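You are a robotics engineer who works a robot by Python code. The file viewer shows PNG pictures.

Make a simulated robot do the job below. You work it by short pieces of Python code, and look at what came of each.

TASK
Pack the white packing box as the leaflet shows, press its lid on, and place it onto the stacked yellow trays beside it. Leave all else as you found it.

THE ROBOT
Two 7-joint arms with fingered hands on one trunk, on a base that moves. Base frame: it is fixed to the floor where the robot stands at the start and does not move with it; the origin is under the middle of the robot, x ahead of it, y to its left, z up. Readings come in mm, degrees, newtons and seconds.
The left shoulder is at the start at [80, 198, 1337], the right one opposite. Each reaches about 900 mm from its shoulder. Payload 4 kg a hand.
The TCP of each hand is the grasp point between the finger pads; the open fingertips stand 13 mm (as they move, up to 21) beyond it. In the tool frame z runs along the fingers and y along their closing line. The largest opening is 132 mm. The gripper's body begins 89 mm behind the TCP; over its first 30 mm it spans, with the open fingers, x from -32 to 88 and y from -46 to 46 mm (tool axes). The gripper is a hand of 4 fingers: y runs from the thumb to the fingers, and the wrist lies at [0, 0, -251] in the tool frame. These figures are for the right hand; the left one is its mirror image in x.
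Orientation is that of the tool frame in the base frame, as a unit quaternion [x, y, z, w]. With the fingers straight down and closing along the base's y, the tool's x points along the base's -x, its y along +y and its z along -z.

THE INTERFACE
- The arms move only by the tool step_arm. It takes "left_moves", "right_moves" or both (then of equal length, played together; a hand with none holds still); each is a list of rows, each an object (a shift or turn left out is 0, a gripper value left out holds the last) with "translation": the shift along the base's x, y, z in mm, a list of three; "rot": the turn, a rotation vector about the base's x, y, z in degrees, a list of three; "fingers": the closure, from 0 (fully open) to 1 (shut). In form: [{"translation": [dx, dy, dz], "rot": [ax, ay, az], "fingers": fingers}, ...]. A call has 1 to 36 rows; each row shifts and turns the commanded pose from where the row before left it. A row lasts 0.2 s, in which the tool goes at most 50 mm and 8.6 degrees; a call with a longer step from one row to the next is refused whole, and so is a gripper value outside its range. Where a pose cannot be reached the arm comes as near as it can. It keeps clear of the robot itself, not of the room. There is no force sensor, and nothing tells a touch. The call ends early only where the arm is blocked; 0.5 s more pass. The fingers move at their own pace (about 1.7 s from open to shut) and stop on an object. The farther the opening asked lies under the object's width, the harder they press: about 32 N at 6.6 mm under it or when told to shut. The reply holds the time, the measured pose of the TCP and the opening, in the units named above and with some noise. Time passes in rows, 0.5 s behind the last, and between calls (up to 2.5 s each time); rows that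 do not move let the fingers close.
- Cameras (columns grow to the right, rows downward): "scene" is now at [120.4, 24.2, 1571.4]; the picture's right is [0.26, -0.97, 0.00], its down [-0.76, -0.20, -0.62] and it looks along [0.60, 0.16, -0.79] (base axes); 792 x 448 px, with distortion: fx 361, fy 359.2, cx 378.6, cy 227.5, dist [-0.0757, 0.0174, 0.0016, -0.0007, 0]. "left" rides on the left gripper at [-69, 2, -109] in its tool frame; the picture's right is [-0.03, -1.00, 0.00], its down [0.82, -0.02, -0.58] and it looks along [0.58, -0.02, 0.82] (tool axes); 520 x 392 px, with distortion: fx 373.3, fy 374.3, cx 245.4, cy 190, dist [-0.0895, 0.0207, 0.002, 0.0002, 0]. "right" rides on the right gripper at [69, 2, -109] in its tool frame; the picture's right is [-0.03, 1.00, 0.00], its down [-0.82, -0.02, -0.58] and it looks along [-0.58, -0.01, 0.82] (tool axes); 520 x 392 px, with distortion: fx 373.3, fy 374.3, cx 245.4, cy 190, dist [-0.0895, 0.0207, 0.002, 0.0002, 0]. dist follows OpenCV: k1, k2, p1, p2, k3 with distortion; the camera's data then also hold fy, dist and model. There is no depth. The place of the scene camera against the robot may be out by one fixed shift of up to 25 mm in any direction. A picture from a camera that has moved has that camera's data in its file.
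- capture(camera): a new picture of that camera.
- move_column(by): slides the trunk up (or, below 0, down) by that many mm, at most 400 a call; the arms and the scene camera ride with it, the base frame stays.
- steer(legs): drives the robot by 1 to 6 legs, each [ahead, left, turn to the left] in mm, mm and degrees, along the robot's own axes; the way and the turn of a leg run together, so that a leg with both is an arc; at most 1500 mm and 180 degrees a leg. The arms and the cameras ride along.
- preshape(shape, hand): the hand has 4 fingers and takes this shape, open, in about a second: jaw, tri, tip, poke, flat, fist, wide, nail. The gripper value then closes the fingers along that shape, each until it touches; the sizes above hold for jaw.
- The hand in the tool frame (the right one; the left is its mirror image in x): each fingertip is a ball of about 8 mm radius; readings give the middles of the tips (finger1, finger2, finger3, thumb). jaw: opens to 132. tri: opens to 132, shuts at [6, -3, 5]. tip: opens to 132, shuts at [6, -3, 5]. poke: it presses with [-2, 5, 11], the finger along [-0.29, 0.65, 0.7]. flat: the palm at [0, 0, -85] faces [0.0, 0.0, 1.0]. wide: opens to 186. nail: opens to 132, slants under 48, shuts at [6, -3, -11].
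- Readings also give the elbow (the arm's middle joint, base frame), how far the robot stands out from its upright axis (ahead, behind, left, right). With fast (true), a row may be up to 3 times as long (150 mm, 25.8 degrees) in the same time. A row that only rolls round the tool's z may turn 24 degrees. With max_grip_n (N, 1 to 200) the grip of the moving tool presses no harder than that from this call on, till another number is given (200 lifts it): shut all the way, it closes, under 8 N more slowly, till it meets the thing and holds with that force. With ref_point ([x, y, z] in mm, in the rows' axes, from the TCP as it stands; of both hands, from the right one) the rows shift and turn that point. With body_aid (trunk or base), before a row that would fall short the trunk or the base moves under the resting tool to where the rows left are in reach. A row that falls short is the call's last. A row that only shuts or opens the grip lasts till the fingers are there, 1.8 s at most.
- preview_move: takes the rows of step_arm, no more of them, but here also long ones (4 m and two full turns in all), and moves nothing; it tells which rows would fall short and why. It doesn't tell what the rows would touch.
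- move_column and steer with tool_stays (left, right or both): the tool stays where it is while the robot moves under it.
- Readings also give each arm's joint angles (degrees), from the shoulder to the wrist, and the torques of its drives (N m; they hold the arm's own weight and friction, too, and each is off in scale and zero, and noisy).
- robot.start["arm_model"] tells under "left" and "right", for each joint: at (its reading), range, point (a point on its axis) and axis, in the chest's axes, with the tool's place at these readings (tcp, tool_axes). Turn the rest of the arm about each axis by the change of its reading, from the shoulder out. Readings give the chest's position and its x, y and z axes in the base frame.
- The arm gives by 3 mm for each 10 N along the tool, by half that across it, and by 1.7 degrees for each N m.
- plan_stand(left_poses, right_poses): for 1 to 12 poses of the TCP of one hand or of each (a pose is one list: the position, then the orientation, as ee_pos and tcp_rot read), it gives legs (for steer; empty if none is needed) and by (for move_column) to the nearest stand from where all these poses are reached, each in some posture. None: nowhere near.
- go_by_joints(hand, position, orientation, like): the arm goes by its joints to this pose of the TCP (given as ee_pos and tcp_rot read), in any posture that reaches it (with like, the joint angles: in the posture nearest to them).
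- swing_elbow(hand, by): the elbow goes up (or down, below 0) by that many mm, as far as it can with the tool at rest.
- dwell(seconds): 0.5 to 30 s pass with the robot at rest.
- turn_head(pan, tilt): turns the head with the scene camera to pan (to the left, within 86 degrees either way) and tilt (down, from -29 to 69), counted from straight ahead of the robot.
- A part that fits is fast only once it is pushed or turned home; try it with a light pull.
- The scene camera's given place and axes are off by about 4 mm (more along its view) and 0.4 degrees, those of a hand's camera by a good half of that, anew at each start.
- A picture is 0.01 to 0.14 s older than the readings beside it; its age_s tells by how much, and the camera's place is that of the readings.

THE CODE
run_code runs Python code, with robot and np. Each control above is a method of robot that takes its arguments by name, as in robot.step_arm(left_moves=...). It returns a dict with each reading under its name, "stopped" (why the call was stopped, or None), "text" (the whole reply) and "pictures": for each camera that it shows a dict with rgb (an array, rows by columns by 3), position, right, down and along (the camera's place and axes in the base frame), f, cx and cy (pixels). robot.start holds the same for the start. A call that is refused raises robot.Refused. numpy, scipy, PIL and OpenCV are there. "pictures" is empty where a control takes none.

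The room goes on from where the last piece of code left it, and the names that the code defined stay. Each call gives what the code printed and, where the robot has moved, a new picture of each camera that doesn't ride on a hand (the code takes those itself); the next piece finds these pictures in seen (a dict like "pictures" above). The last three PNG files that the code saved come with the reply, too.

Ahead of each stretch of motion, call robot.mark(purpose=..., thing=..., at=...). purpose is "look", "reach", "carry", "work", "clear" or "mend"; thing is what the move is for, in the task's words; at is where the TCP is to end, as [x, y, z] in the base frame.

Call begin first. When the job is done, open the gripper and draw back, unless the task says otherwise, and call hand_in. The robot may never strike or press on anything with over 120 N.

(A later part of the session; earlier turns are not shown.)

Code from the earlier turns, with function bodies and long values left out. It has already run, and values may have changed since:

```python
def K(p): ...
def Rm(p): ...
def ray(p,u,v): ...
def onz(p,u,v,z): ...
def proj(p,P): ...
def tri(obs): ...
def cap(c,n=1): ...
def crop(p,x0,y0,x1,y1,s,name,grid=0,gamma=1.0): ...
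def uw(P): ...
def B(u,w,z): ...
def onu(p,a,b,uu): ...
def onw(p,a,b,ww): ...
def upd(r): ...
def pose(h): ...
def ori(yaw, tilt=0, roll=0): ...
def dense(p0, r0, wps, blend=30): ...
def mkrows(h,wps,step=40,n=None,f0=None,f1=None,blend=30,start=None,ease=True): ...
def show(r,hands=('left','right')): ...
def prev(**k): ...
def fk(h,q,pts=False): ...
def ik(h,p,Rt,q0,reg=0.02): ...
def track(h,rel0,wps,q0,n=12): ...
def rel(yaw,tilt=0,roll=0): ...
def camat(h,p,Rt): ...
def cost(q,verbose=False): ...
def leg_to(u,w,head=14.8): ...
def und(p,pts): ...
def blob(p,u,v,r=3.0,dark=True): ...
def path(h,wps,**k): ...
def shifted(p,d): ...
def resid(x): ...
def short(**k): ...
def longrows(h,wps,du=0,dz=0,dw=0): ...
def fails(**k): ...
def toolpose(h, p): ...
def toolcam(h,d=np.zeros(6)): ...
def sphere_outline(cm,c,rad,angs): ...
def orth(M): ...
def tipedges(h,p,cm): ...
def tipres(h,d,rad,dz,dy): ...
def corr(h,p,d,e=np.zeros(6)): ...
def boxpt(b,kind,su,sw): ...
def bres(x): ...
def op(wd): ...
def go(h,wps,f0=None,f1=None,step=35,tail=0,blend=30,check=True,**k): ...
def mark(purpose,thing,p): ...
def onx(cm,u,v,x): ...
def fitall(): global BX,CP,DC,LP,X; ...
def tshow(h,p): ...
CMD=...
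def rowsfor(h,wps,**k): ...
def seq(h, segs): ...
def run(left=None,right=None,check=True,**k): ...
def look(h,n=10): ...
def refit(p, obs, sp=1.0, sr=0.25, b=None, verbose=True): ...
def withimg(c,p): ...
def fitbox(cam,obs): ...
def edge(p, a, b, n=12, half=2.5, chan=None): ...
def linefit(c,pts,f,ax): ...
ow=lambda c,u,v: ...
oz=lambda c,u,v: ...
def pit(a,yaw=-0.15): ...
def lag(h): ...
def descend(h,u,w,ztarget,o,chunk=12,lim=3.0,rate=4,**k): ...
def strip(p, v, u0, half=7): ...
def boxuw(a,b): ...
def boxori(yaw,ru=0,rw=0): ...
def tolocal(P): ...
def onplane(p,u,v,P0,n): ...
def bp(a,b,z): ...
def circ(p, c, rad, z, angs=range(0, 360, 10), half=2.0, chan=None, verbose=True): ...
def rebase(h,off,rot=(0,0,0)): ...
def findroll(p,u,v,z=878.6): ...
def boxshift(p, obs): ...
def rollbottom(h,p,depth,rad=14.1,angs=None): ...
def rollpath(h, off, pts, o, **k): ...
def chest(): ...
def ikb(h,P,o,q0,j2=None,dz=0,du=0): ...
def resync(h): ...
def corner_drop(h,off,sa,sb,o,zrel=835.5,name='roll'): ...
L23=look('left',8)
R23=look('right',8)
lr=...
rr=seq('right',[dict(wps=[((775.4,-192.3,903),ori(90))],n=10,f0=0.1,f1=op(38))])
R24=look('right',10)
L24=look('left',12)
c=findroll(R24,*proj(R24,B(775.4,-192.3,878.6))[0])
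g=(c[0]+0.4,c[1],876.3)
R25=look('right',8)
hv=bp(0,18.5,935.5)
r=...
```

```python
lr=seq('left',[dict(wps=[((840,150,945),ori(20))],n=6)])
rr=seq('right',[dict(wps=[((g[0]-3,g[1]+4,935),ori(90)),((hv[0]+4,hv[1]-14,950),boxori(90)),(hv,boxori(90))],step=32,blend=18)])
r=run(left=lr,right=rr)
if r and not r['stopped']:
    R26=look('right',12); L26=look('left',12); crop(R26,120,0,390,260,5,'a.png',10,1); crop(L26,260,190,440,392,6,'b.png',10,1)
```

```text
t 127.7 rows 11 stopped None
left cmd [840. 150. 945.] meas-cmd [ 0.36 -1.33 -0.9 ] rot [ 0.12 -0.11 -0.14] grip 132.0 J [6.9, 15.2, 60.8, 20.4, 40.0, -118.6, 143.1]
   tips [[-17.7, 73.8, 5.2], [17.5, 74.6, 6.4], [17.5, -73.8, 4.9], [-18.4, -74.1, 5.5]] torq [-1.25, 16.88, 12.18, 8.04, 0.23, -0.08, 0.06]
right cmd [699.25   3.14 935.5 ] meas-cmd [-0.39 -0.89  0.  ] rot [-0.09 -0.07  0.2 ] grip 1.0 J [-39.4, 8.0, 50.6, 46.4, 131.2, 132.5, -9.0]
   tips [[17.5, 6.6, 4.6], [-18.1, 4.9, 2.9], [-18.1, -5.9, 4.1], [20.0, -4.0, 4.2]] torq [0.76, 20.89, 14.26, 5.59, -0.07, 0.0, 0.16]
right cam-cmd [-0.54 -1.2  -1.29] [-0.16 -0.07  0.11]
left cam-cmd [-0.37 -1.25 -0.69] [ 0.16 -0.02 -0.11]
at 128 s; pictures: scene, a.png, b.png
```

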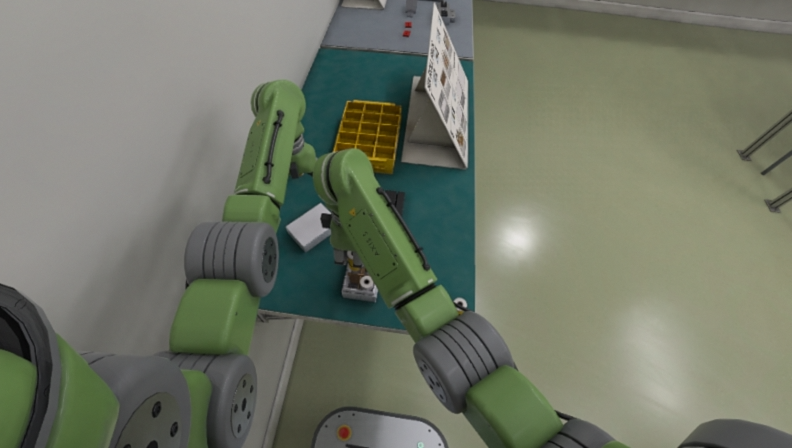

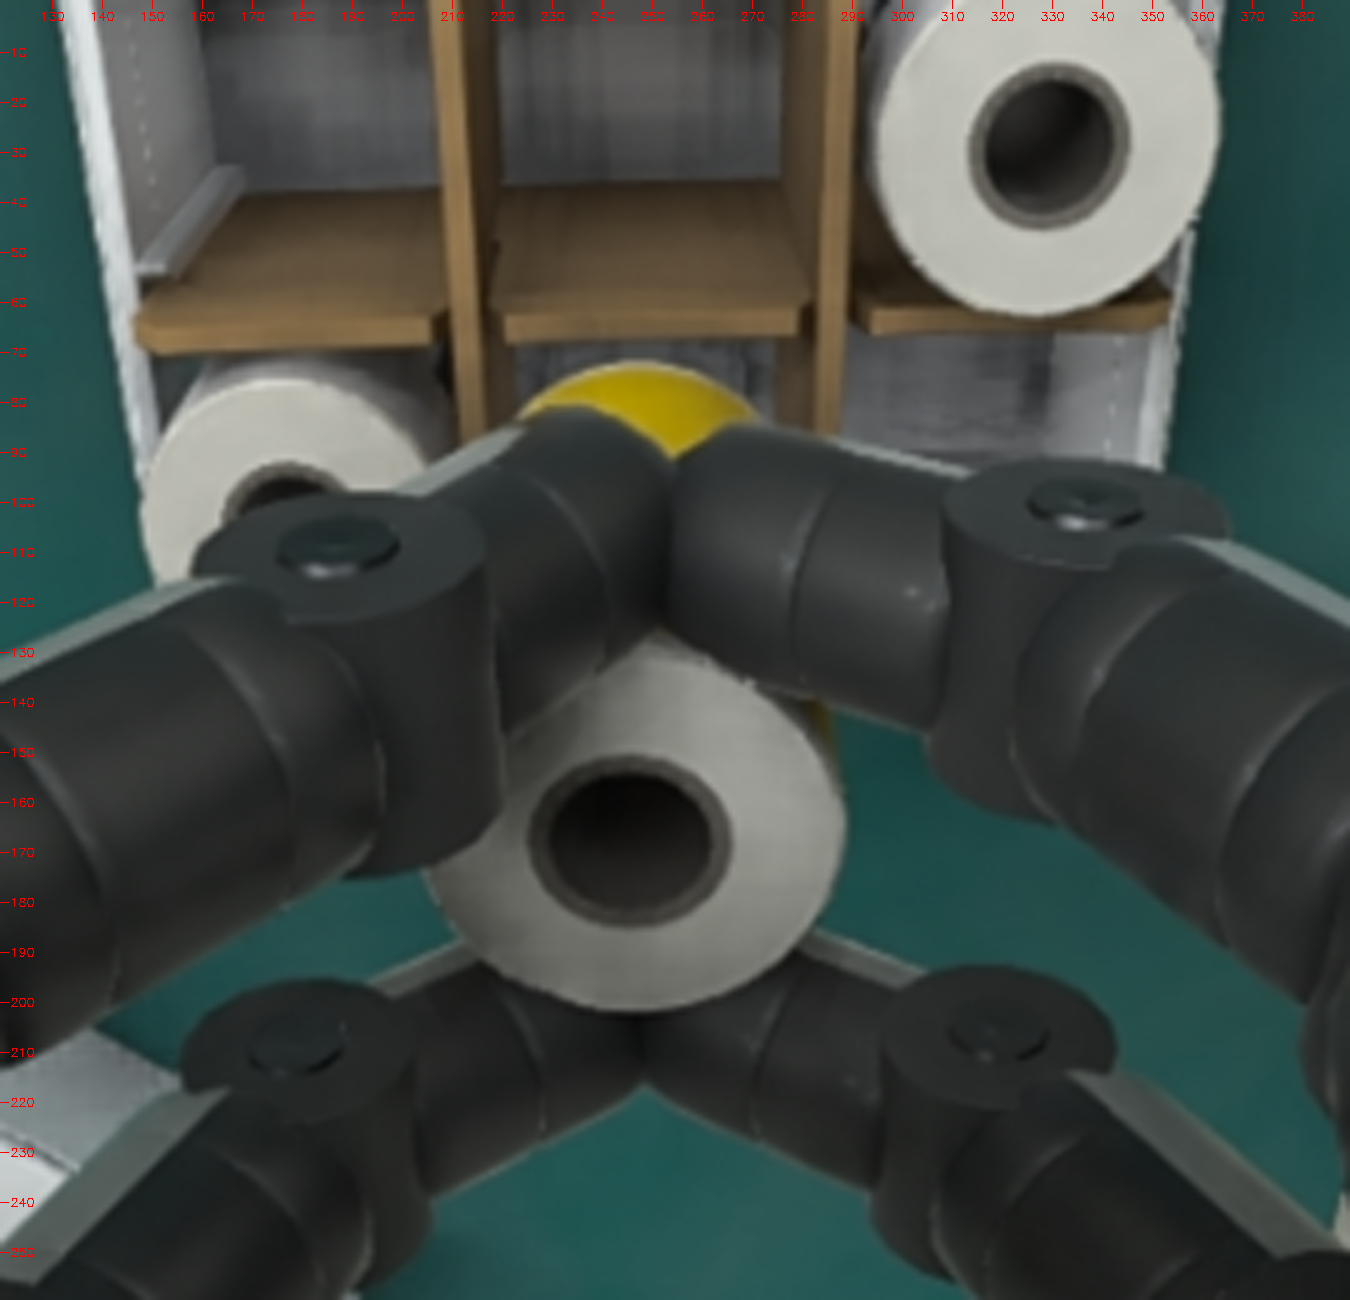

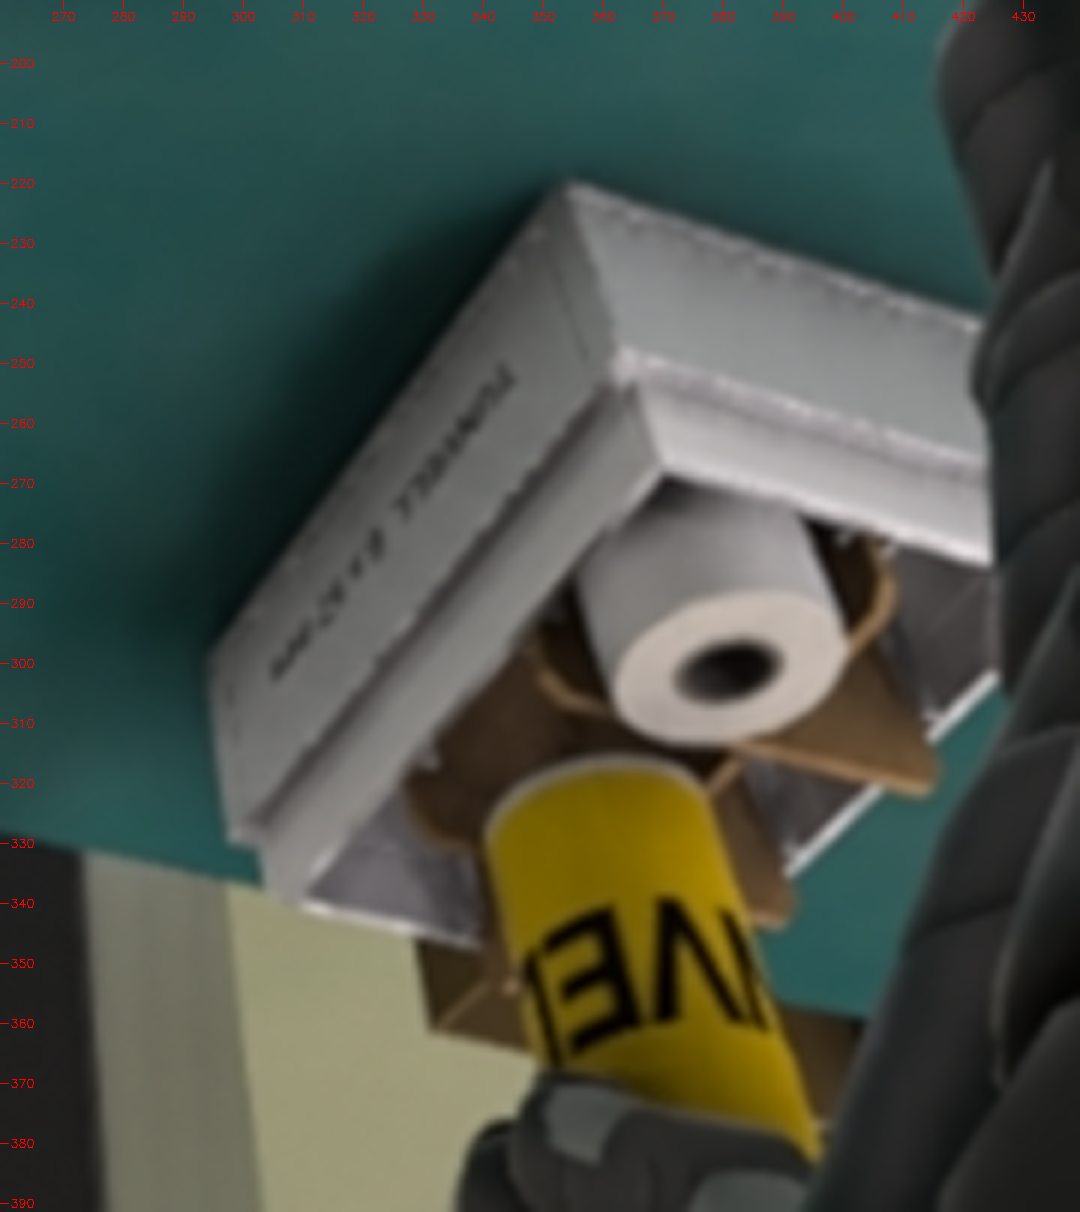

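```python
zd=876.2
print([tolocal(onz(R26,u,v,zd)) for u,v in [(213.8,85),(209.3,20),(284.9,85),(287.2,20),(250,64.6)]])
rb=rollbottom('right',R26,55.2); cp,cq=CMD['right']; print('bottom (cmd frame)',tolocal(cp+cq.apply(rb)))
print('top in tool',circ(R26,uw(onz(R26,245.7,167.7,937.5)),6.65,937.5,half=1.2,verbose=False)[:2]-uw(cp)[:2])
```

```text
[array([ 15.67,  11.7 , 876.2 ]), array([ 15.54, -16.73, 876.2 ]), array([-17.01,  12.58, 876.2 ]), array([-17.2 , -15.85, 876.2 ]), array([ -1.16,   2.76, 876.2 ])]
bottom in tool [-0.27 -0.63] res [ 0.   0.  -0.   0.  -0.1 -0.   0.  -0.1  0.   0.1  0.1 -0.  -0.   0.
  0.   0.  -0.  -0.1  0. ]
bottom (cmd frame) [  0.63  18.77 880.3 ]
top in tool [1.3  0.38]
at 128 s; pictures: none, as the robot has not moved
```

```python
def midcheck(h,p,vs=(85,20)):
    # centres of the two short dividers' tops in the picture, and the roll's bottom, in box axes of the commanded frame
    rb=rollbottom(h,p,55.2); cp,cq=CMD[h]; return tolocal(cp+cq.apply(rb))
off=(1.3,-2.5,-55.8); o=boxori(90)
r=run(right=seq('right',[rollpath('right',off,[(0,18,878)],o,n=2)]))
R27=look('right',12); crop(R27,180,0,320,110,9,'a.png',10,1); print(midcheck('right',R27))
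```

```text
t 128.4 rows 2 stopped None
right cmd [697.97   5.15 933.8 ] meas-cmd [-0.45 -2.12  1.8 ] rot [-0.09 -0.07  0.2 ] grip 0.9 J [-39.7, 8.1, 50.3, 46.4, 131.3, 132.3, -8.7]
   tips [[17.5, 6.6, 4.6], [-18.1, 4.9, 2.9], [-18.1, -5.9, 4.1], [20.0, -4.0, 4.2]] torq [1.04, 20.6, 14.43, 5.39, 0.01, -0.12, 0.18]
right cam-cmd [-0.04 -1.38 -0.11] [-0.26 -0.01  0.15]
bottom in tool [-0.29 -0.56] res [ 0.1  0.  -0.  -0.  -0.1 -0.   0.  -0.1 -0.1  0.1  0.1  0.  -0.   0.1
  0.  -0.  -0.1 -0.   0.2]
[ -0.74  20.79 878.6 ]
at 128 s; pictures: scene, a.png
```

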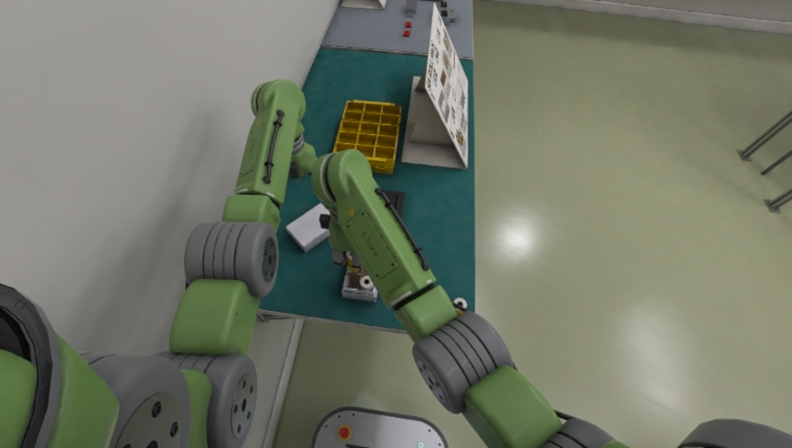

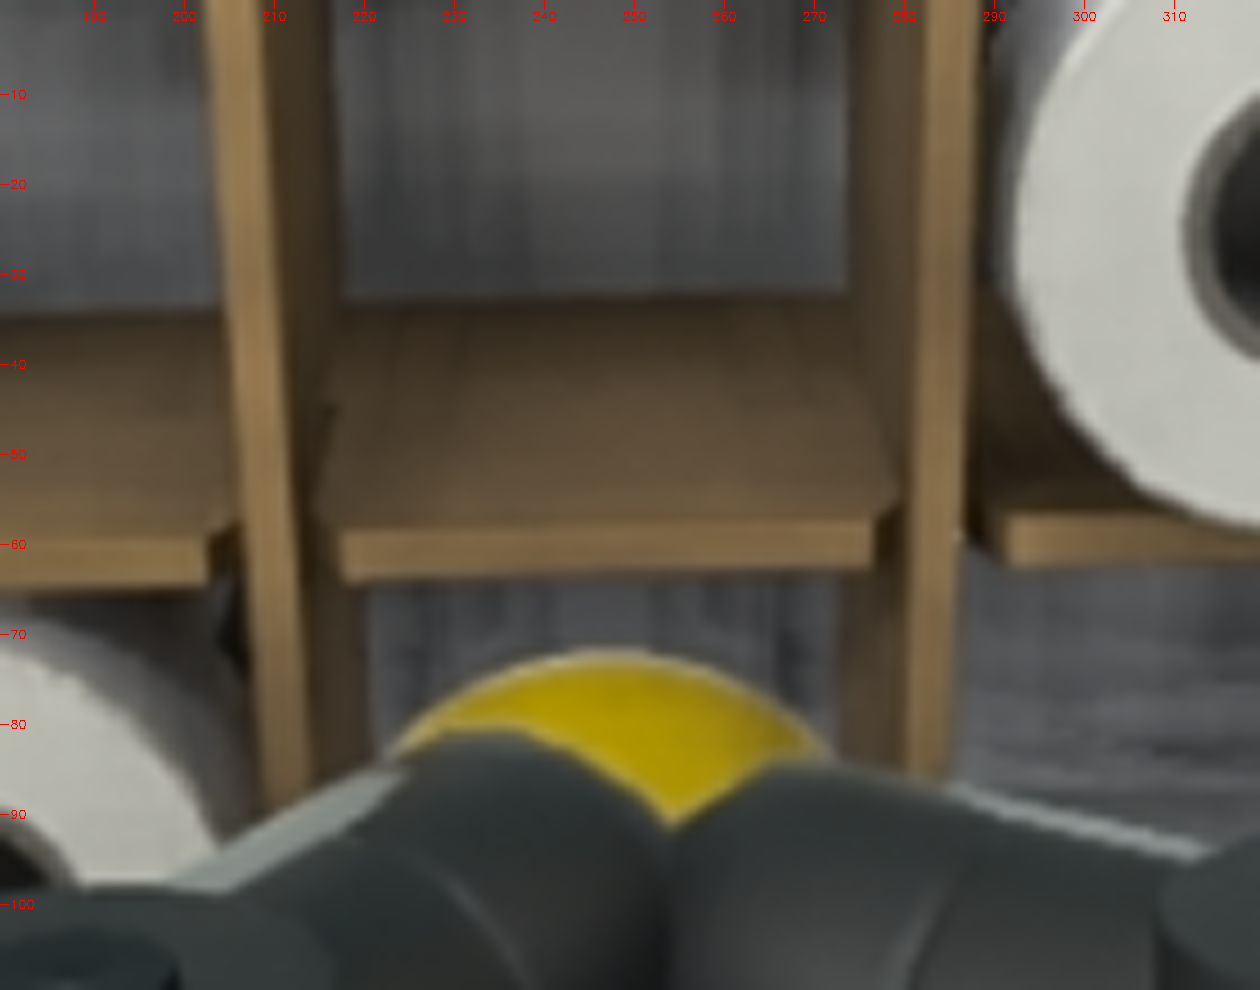

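```python
print([tolocal(onz(R27,u,v,zd)) for u,v in [(214.3,82),(280.1,82),(247,63)]])
def mid_drop(h,off,sb,o,zrel=839,name='roll',a=0):
    r=run(**{h:seq(h,[rollpath(h,off,[(a,18*sb,870.5)],o,n=2,ease=False)])})
    if r is None or r['stopped'] or lag(h)>3.0: print('HALT'); return False
    r=run(**{h:seq(h,[rollpath(h,off,[(a,14.9*sb,870)],o,n=1),rollpath(h,off,[(a,14.7*sb,860)],o,n=3,ease=False)])})
    if r is None or r['stopped'] or lag(h)>3.2: print('HALT'); return False
    r=run(**{h:seq(h,[rollpath(h,off,[(a,15.3*sb,zrel)],o,n=4)])})
    if r is None or r['stopped'] or lag(h)>3.5: print('HALT'); return False
    mark('clear',name,uw(CMD[h][0])+[0,0,25])
    run(**{h:[{'fingers':op(8)},{'fingers':op(14)},{'fingers':op(22)}]}); return True
ok=mid_drop('right',off,1,o,zrel=838.5,name='yellow roll')
R28=look('right',8); L28=look('left',8); crop(R28,120,0,390,260,3,'a.png',20,1); crop(L28,260,190,440,392,5,'b.png',10,1)
```

```text
[array([ 13.88,  11.7 , 876.2 ]), array([-15.92,  12.52, 876.2 ]), array([ -1.15,   3.5 , 876.2 ])]
t 129.0 rows 2 stopped None
right cmd [697.97   5.15 926.3 ] meas-cmd [ 0.87 -1.44  0.8 ] rot [-0.16  0.02  0.2 ] grip 0.9 J [-39.7, 8.4, 48.9, 46.7, 132.3, 130.8, -7.7]
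   tips [[17.5, 6.6, 4.6], [-18.1, 4.9, 2.9], [-18.1, -5.9, 4.1], [20.0, -4.0, 4.2]] torq [1.17, 20.71, 14.43, 5.52, 0.01, -0.08, 0.24]
t 130.3 rows 4 stopped None
right cmd [697.95   1.85 915.8 ] meas-cmd [-1.18 -0.49  0.8 ] rot [-0.09 -0.07  0.2 ] grip 0.9 J [-39.5, 7.9, 47.6, 47.5, 133.4, 129.0, -6.7]
   tips [[17.5, 6.6, 4.6], [-18.1, 4.9, 2.9], [-18.1, -5.9, 4.1], [20.0, -4.0, 4.2]] torq [1.35, 21.21, 13.94, 5.25, -0.06, -0.17, 0.12]
t 131.4 rows 4 stopped None
right cmd [697.95   2.45 894.3 ] meas-cmd [-1.41 -1.13  1.3 ] rot [-0.16  0.02  0.2 ] grip 0.9 J [-39.5, 8.9, 43.8, 47.6, 136.1, 124.7, -4.0]
   tips [[17.5, 6.6, 4.6], [-18.1, 4.9, 2.9], [-18.1, -5.9, 4.1], [20.0, -4.0, 4.2]] torq [0.67, 20.28, 14.33, 5.62, 0.02, -0.09, 0.16]
t 133.0 rows 3 stopped None
right cmd [697.95   2.45 894.3 ] meas-cmd [-1.09 -1.11  1.7 ] rot [-0.09 -0.07  0.2 ] grip 19.9 J [-39.5, 8.9, 43.9, 47.6, 136.1, 124.7, -4.0]
   tips [[17.4, 18.5, 5.7], [-18.4, 18.9, 4.7], [-18.0, -17.9, 4.6], [17.7, -19.3, 6.3]] torq [0.69, 20.58, 13.82, 5.35, -0.07, 0.0, 0.19]
right cam-cmd [-1.79 -1.99  0.97] [-0.1   0.05  0.21]
left cam-cmd [-0.44 -1.56 -0.19] [ 0.15 -0.02 -0.11]
at 133 s; pictures: scene, a.png, b.png
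```

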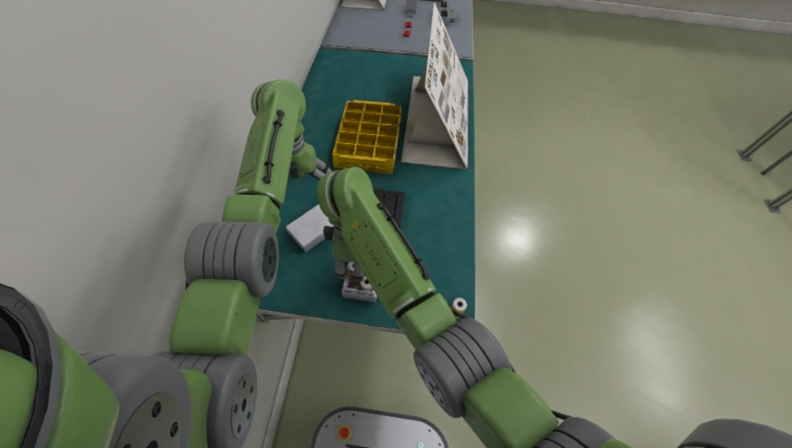

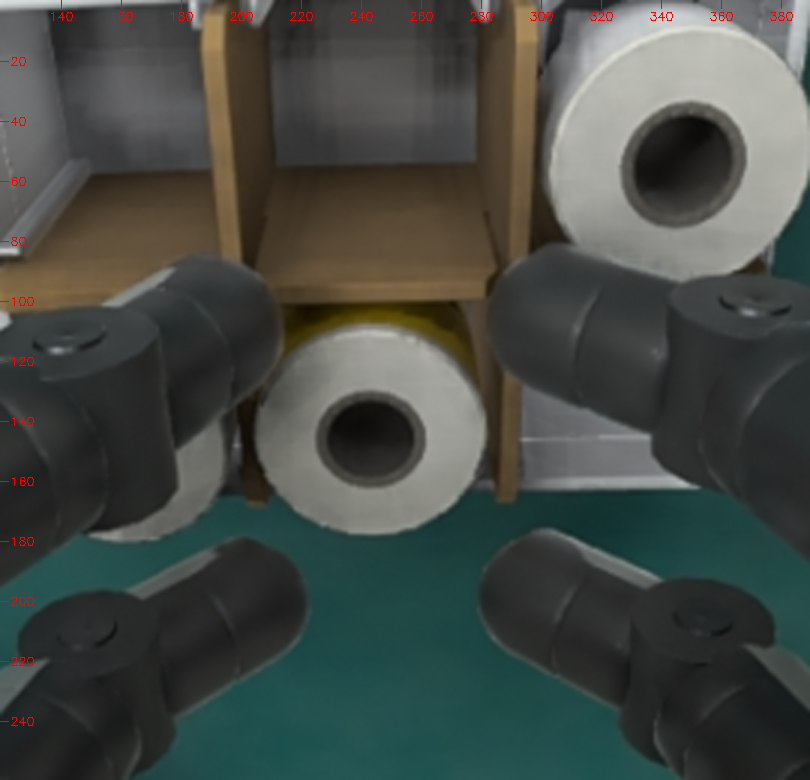

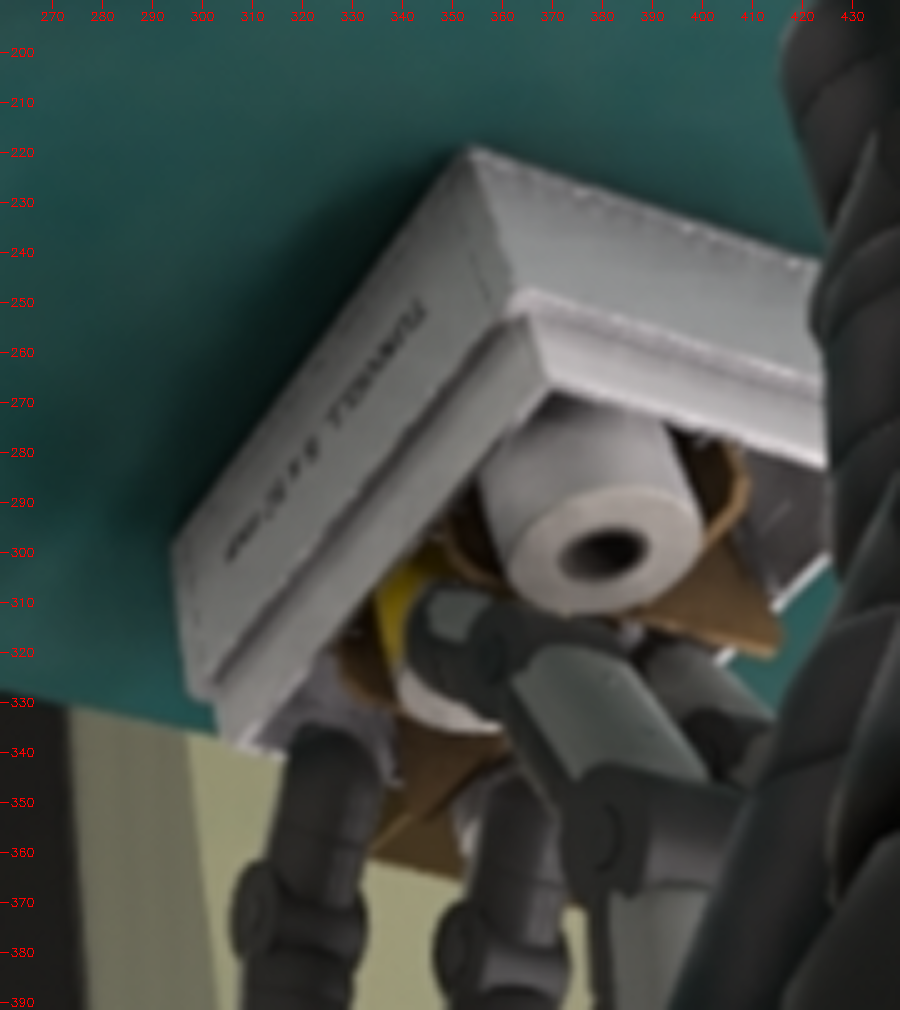

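```python
rebase('right',(-0.9,-1.3,0.6),(-0.12,0,0.2))
mark('reach','second yellow roll',(646,-234.4,877))
p0=uw(CMD['right'][0])
r=run(right=seq('right',[dict(wps=[((p0[0],p0[1],918),o),((655,-205,920),ori(90)),((646.5,-234.4,903),ori(90))],step=34,f0=op(22),f1=op(38),blend=20)]))
if r and not r['stopped']:
    R29=look('right',10); L29=look('left',12); crop(R29,0,0,520,392,2,'a.png',50,0.9); crop(L29,260,190,440,392,5,'b.png',10,1)
    c=findroll(R29,*proj(R29,B(646,-234.4,878.6))[0]); print(c)
```

```text
t 135.6 rows 10 stopped None
right cmd [ 646.5 -234.4  903. ] meas-cmd [ 1.13 -0.32  0.3 ] rot [-0.   -0.   -0.17] grip 35.3 J [-12.8, -32.6, 66.4, 72.1, 130.3, 133.9, -36.6]
   tips [[18.3, 27.1, 6.3], [-18.0, 26.9, 5.0], [-18.8, -27.3, 6.7], [18.6, -26.5, 6.6]] torq [0.84, 9.95, 12.82, 5.21, -0.18, 0.03, 0.19]
right cam-cmd [ 1.61 -0.43  0.74] [ 0.03 -0.1  -0.27]
left cam-cmd [-0.99 -1.29  1.69] [ 0.07  0.02 -0.2 ]
circle [ 643.19 -234.75    7.11] rms 0.87 n 36
circle [ 642.55 -235.47   14.22] rms 0.17 n 36
[ 642.87 -235.11]
at 136 s; pictures: scene, a.png, b.png
```

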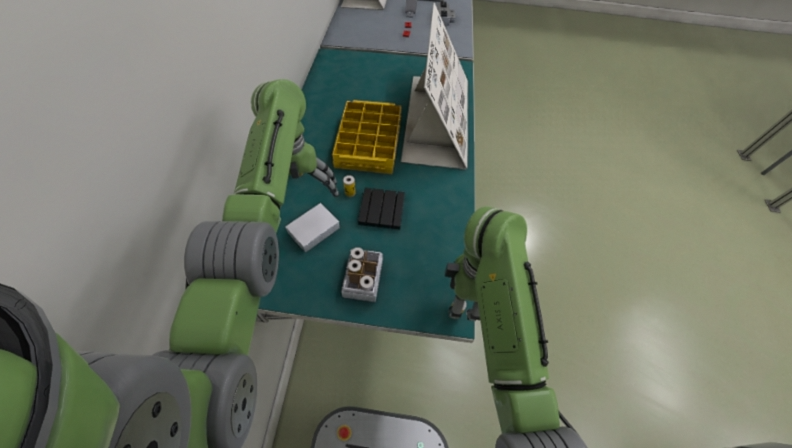

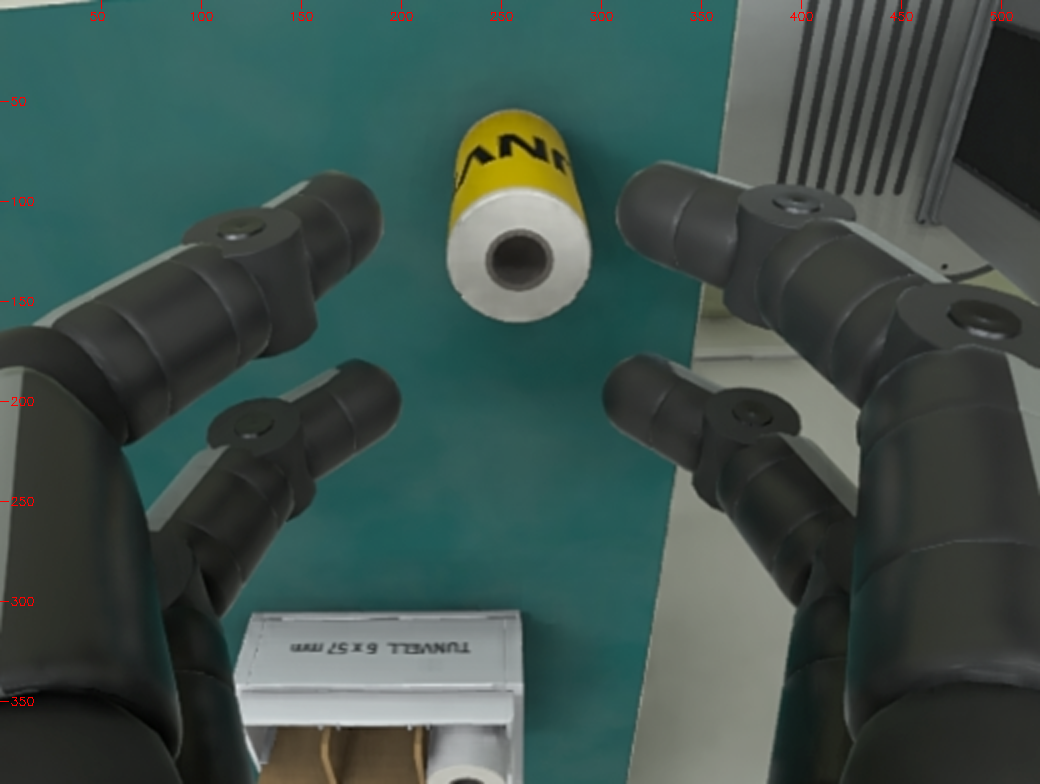

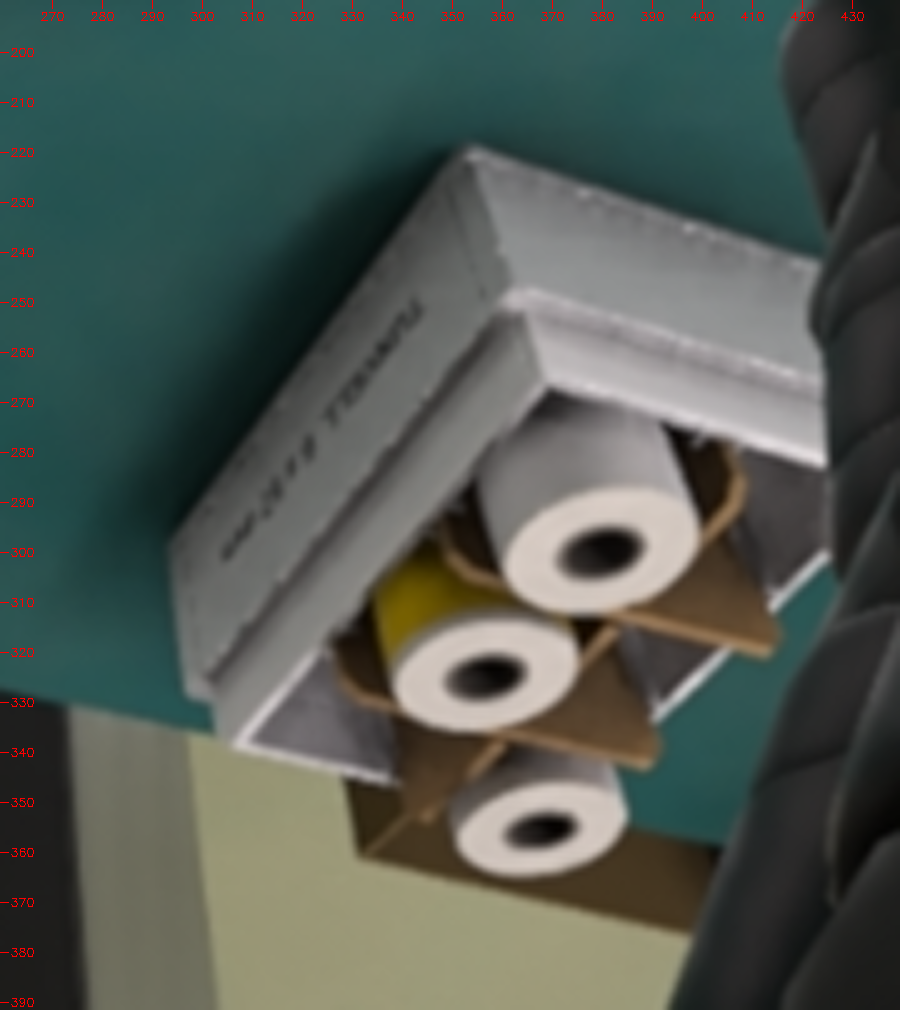

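```python
c=findroll(R29,259.5,129.5)
g=(c[0]-0.3,c[1]+0.2,876.3); mark('reach','second yellow roll',g)
r=run(right=seq('right',[dict(wps=[((g[0],g[1],893),ori(90)),(g,ori(90))],step=9,f1=op(26),blend=3),[{'fingers':1.0}]]))
hv=bp(-36,20,936)
mark('carry','second yellow roll',bp(-33,16.5,894))
r=run(right=seq('right',[dict(wps=[((g[0]+1,g[1]+4,935),ori(90)),((hv[0]-1,hv[1]-6,955),boxori(90)),(hv,boxori(90))],step=32,blend=16)]))
if r and not r['stopped']:
    R30=look('right',12); L30=look('left',12); crop(R30,120,0,390,260,5,'a.png',10,1); crop(L30,260,190,440,392,5,'b.png',10,1)
    rb=rollbottom('right',R30,55.2); cp,cq=CMD['right']; print('bottom (cmd frame)',tolocal(cp+cq.apply(rb)))
```

```text
circle [ 642.42 -234.9     6.66] rms 0.05 n 36
circle [ 642.54 -235.47   14.22] rms 0.17 n 36
t 138.3 rows 7 stopped None
right cmd [ 642.18 -234.98  876.3 ] meas-cmd [ 1.43 -0.85 -0.2 ] rot [-0.09 -0.07 -0.17] grip 3.9 J [-12.9, -31.8, 61.5, 73.1, 133.7, 128.7, -33.0]
   tips [[18.0, 5.3, 3.7], [-18.0, 5.8, 3.4], [-18.4, -8.1, 3.5], [18.7, -7.1, 3.8]] torq [0.96, 9.17, 12.22, 5.71, -0.1, -0.11, 0.22]
t 141.2 rows 12 stopped None
right cmd [663.26   4.87 936.  ] meas-cmd [-0.4  -0.66  1.2 ] rot [ 0.18  0.14 -0.3 ] grip 3.9 J [-42.3, 1.1, 54.4, 51.6, 128.8, 136.2, -8.2]
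   tips [[18.2, 5.0, 4.2], [-18.6, 5.3, 2.5], [-18.4, -8.1, 3.5], [20.1, -5.9, 3.1]] torq [1.21, 18.37, 14.14, 5.89, 0.09, -0.15, 0.19]
right cam-cmd [ 0.4 -1.   1.1] [ 0.08  0.03 -0.35]
left cam-cmd [-1.   -1.01  1.59] [ 0.04  0.01 -0.21]
bottom in tool [-0.5  -1.76] res [ 0.2  0.1 -0.  -0.1 -0.1  0.1 -0.1  0.1 -0.  -0.2 -0.2 -0.1  0.2 -0.1
  0.1  0.1  0.1 -0.  -0. ]
bottom (cmd frame) [-34.24  20.5  880.8 ]
at 141 s; pictures: scene, a.png, b.png
```

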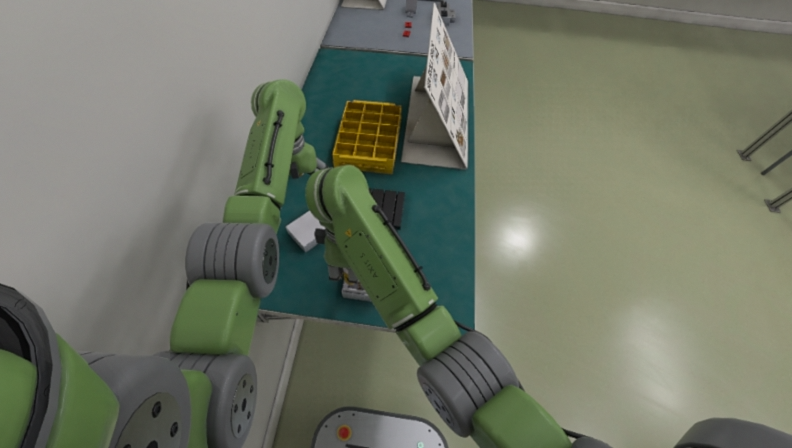

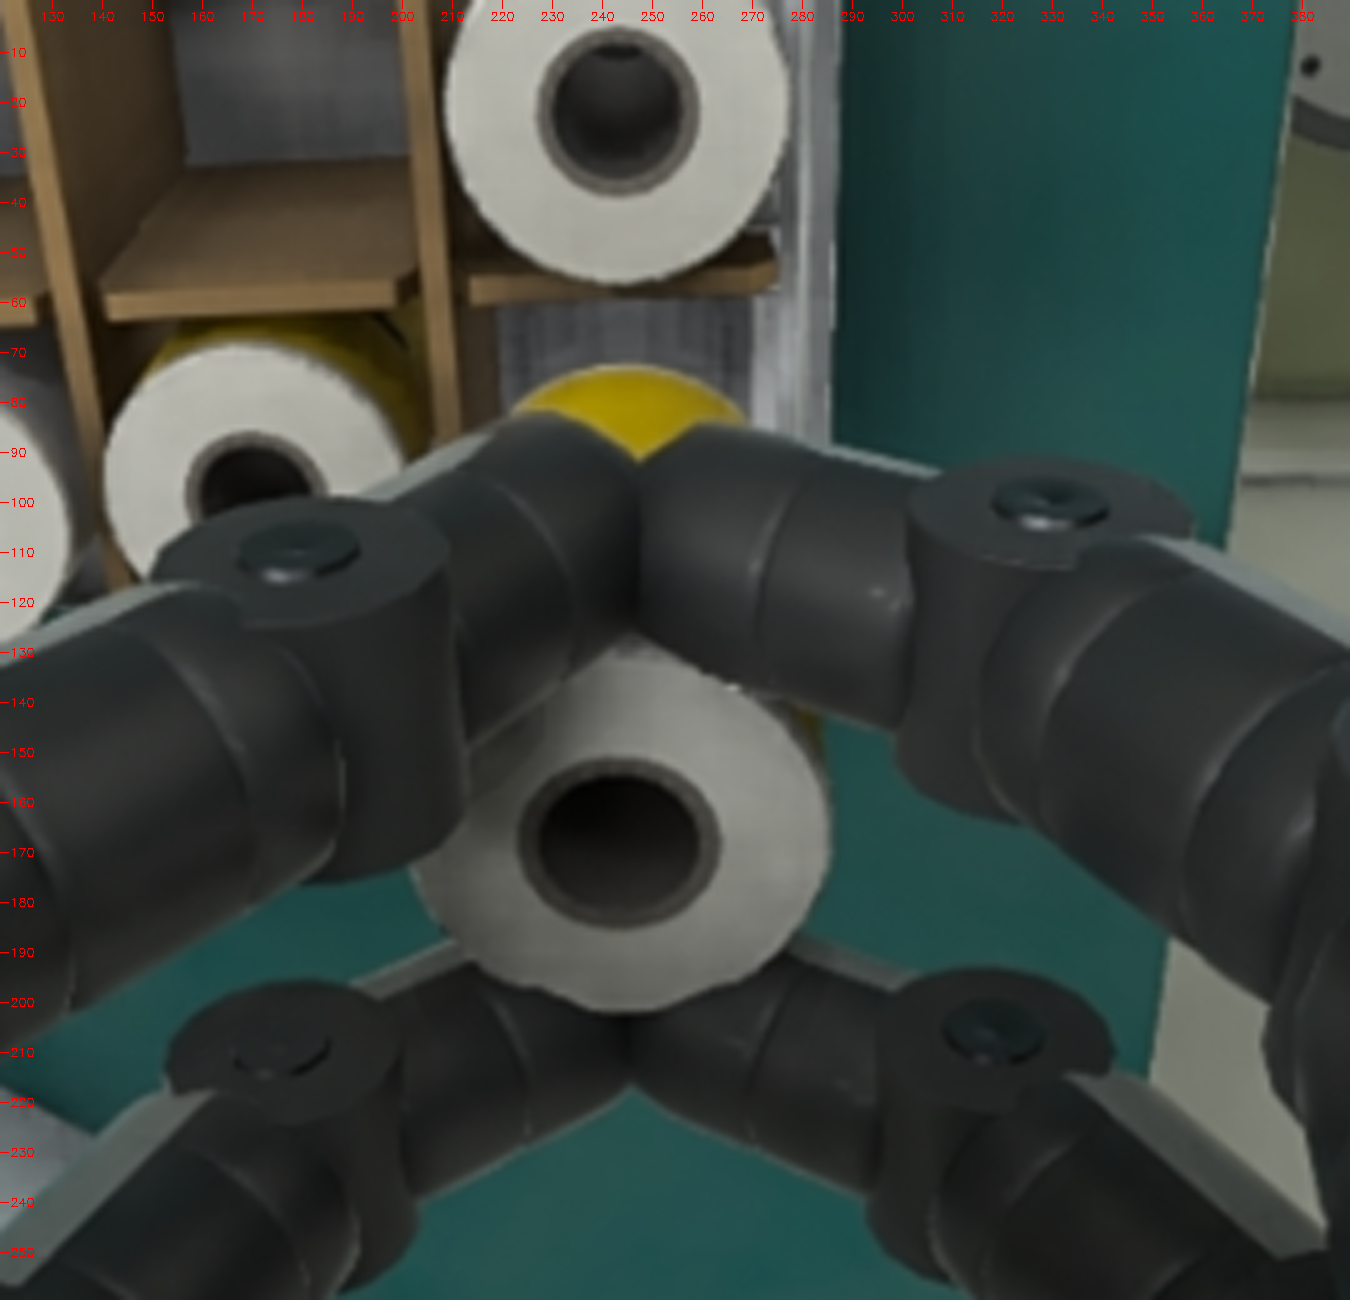

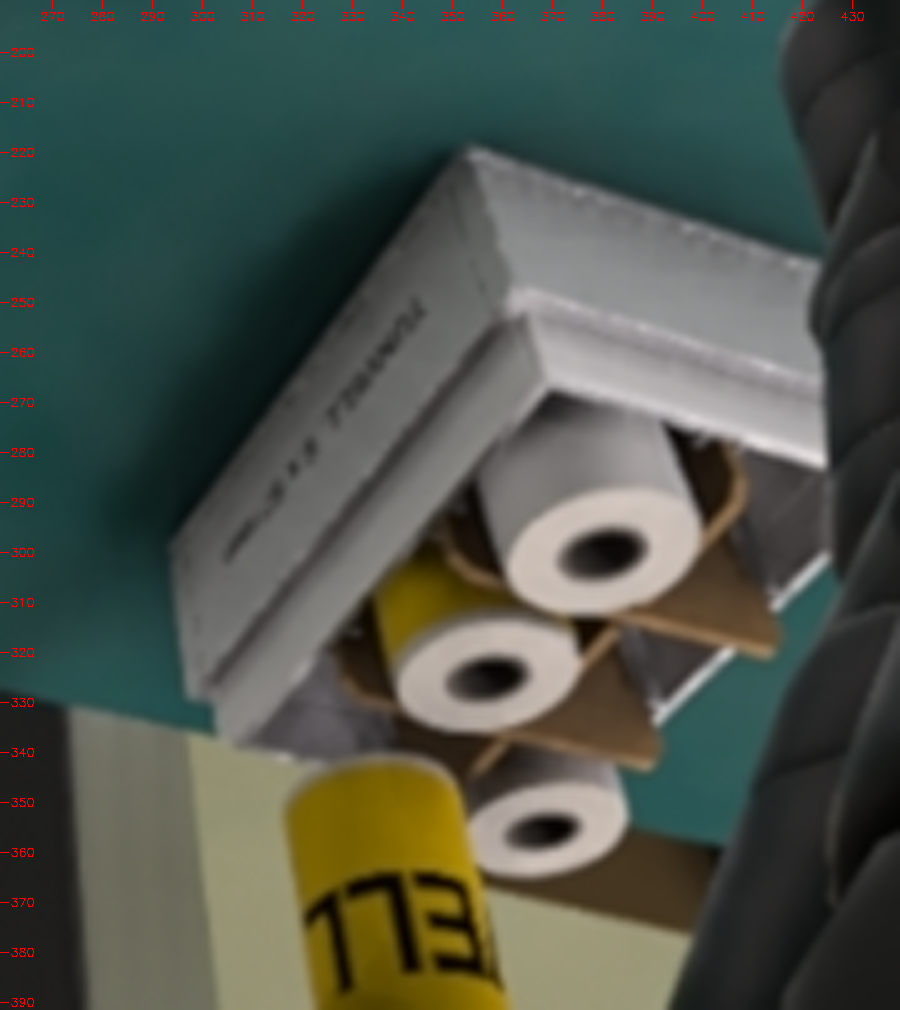

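```python
X_=tolocal(onz(R30,206.7,57.7,zd)); print(X_,tolocal(onz(R30,134,61.5,zd)))
bt=tolocal(cp+cq.apply(rb))[:2]-(X_[:2]-[-16.5,0]); print('bottom true',bt)
off=(bt[0]+36,bt[1]-20,-54.8); print(off)
ok=corner_drop('right',off,-1,1,boxori(90),zrel=839,name='second yellow roll')
R31=look('right',8); L31=look('left',8); crop(R31,120,0,390,260,3,'a.png',20,1); crop(L31,260,190,440,392,5,'b.png',10,1)
```

```text
[-18.03   0.73 876.2 ] [ 14.78   1.1  876.2 ]
bottom true [-32.71  19.77]
(np.float64(3.288419870804674), np.float64(-0.23247234071824963), -54.8)
t 143.0 rows 8 stopped None
right cmd [664.84  -0.21 914.8 ] meas-cmd [-0.02  0.08  0.8 ] rot [ 0.27  0.21 -0.3 ] grip 3.8 J [-41.7, 1.2, 50.8, 52.8, 131.8, 132.1, -6.0]
   tips [[18.2, 5.0, 4.2], [-18.4, 4.0, 3.5], [-18.4, -8.1, 3.5], [19.9, -5.8, 4.4]] torq [1.12, 17.62, 13.67, 5.4, -0.19, -0.22, 0.26]
t 144.4 rows 5 stopped None
right cmd [664.25   0.4  893.8 ] meas-cmd [0.85 0.12 0.5 ] rot [ 0.09  0.07 -0.3 ] grip 3.8 J [-41.8, 2.1, 47.0, 53.2, 134.5, 127.7, -3.1]
   tips [[18.2, 5.0, 4.2], [-18.4, 4.0, 3.5], [-18.4, -8.1, 3.5], [19.0, -6.3, 2.9]] torq [1.33, 18.83, 13.42, 5.46, -0.2, -0.26, 0.14]
t 146.0 rows 3 stopped None
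right cmd [664.25   0.4  893.8 ] meas-cmd [0.92 0.   0.5 ] rot [ 0.09  0.07 -0.3 ] grip 20.8 J [-41.8, 2.1, 47.0, 53.2, 134.5, 127.7, -3.1]
   tips [[17.6, 19.2, 5.8], [-18.2, 18.6, 4.3], [-17.6, -19.5, 6.8], [18.0, -18.5, 5.0]] torq [0.87, 17.94, 13.98, 5.52, -0.03, -0.12, 0.17]
right cam-cmd [ 0.71 -0.84  1.24] [ 0.12  0.03 -0.32]
left cam-cmd [-1.43 -1.55  0.49] [ 0.04  0.01 -0.18]
at 146 s; pictures: scene, a.png, b.png
```

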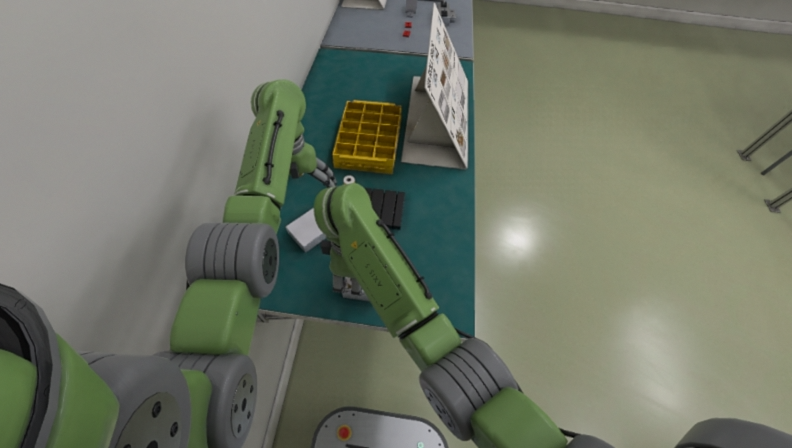

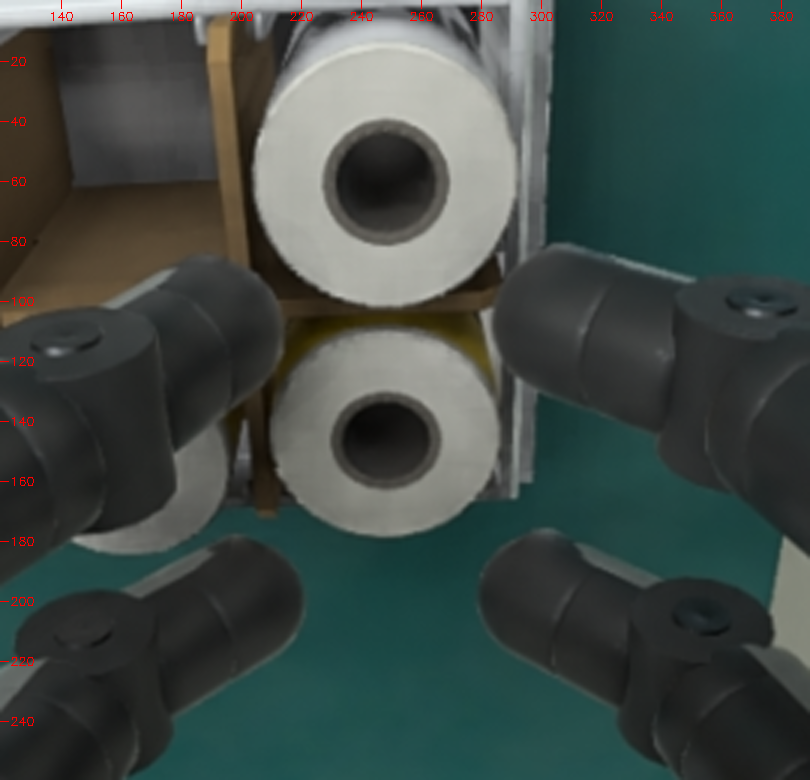

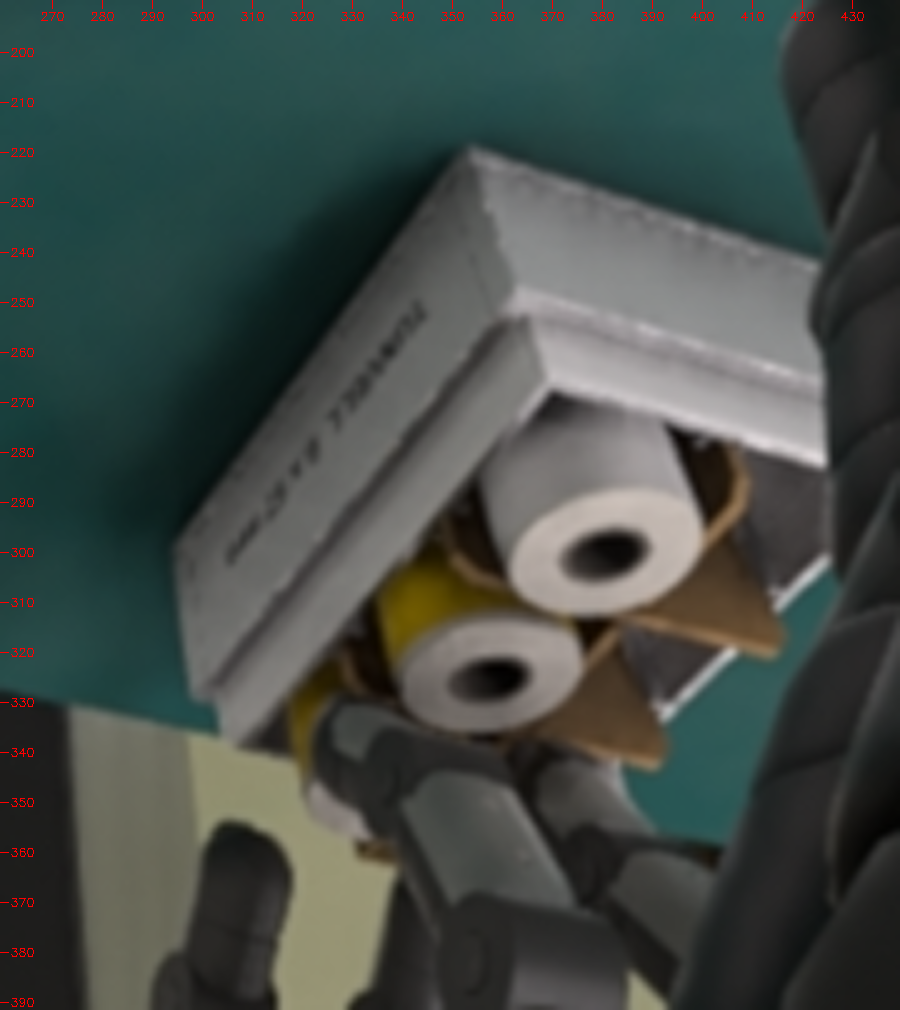

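```python
p0=uw(CMD['right'][0])
mark('clear','second yellow roll',(705,-180,945))
rr=seq('right',[dict(wps=[((p0[0],p0[1],918),o),((705,-180,945),ori(90))],n=9,f0=op(22),f1=0,blend=18)])
lr=seq('left',[[{'translation':[0,0,0]}]*3,dict(wps=[((853,62.5,912),ori(0))],n=6,f0=0,f1=op(40))])
r=run(left=lr,right=rr)
if r and not r['stopped']:
    mark('reach','third yellow roll',(945,62.3,877))
    r=upd(robot.steer(legs=[[92,0,0]],tool_stays='right')); show(r)
    resync('left'); resync('right')
    L32=look('left',10); R32=look('right',12); crop(L32,0,0,520,392,2,'a.png',50,0.9); crop(R32,170,195,350,355,7,'b.png',10,1)
```

```text
t 148.4 rows 9 stopped None
left cmd [853.   62.5 912. ] meas-cmd [-0.9  -0.92  0.7 ] rot [ 0.34 -0.04  0.26] grip 44.4 J [-2.8, 19.7, 51.1, 21.7, 36.7, -112.9, 130.2]
   tips [[-17.9, 25.8, 3.7], [17.1, 25.2, 5.3], [18.6, -27.0, 4.7], [-18.7, -32.3, 5.2]] torq [-1.06, 17.84, 11.43, 7.9, 0.21, 0.02, 0.05]
right cmd [ 705. -180.  945.] meas-cmd [ 0.82 -0.07  1.7 ] rot [-0.02 -0.16 -0.17] grip 131.3 J [-18.6, -16.4, 67.8, 58.1, 125.4, 140.8, -35.8]
   tips [[18.2, 74.4, 4.1], [-18.4, 74.1, 5.5], [-18.7, -73.4, 5.9], [17.8, -73.8, 5.1]] torq [0.38, 14.83, 13.61, 5.05, -0.12, -0.11, 0.22]
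t 151.0 stopped None
left uwz [943.73  60.74 914.  ] z-axis [0.001, 0.006, -1.0] y-axis [-0.007, 1.0, 0.006] grip 38.7 J [-2.8, 19.5, 51.2, 21.7, 36.7, -113.0, 130.2] elbow [ 638.47   75.1  1188.9 ]
right uwz [ 704.79 -179.28  946.  ] z-axis [0.003, -0.0, -1.0] y-axis [-1.0, 0.0, -0.003] grip 131.9 J [-24.0, -38.3, 74.0, 75.7, 122.5, 144.5, -33.3] elbow [ 429.75 -299.51 1121.9 ]
base [345.1, -23.3, 15.1] chest [ 331.23 -111.82 1368.9 ] out [709.0, 275.0, 275.0, 314.0]
left cam-cmd [-0.51  0.37 -0.45] [-0.04  0.02  0.03]
right cam-cmd [ 0.22  0.04 -0.72] [-0.01 -0.01 -0.05]
at 151 s; pictures: scene, a.png, b.png
```

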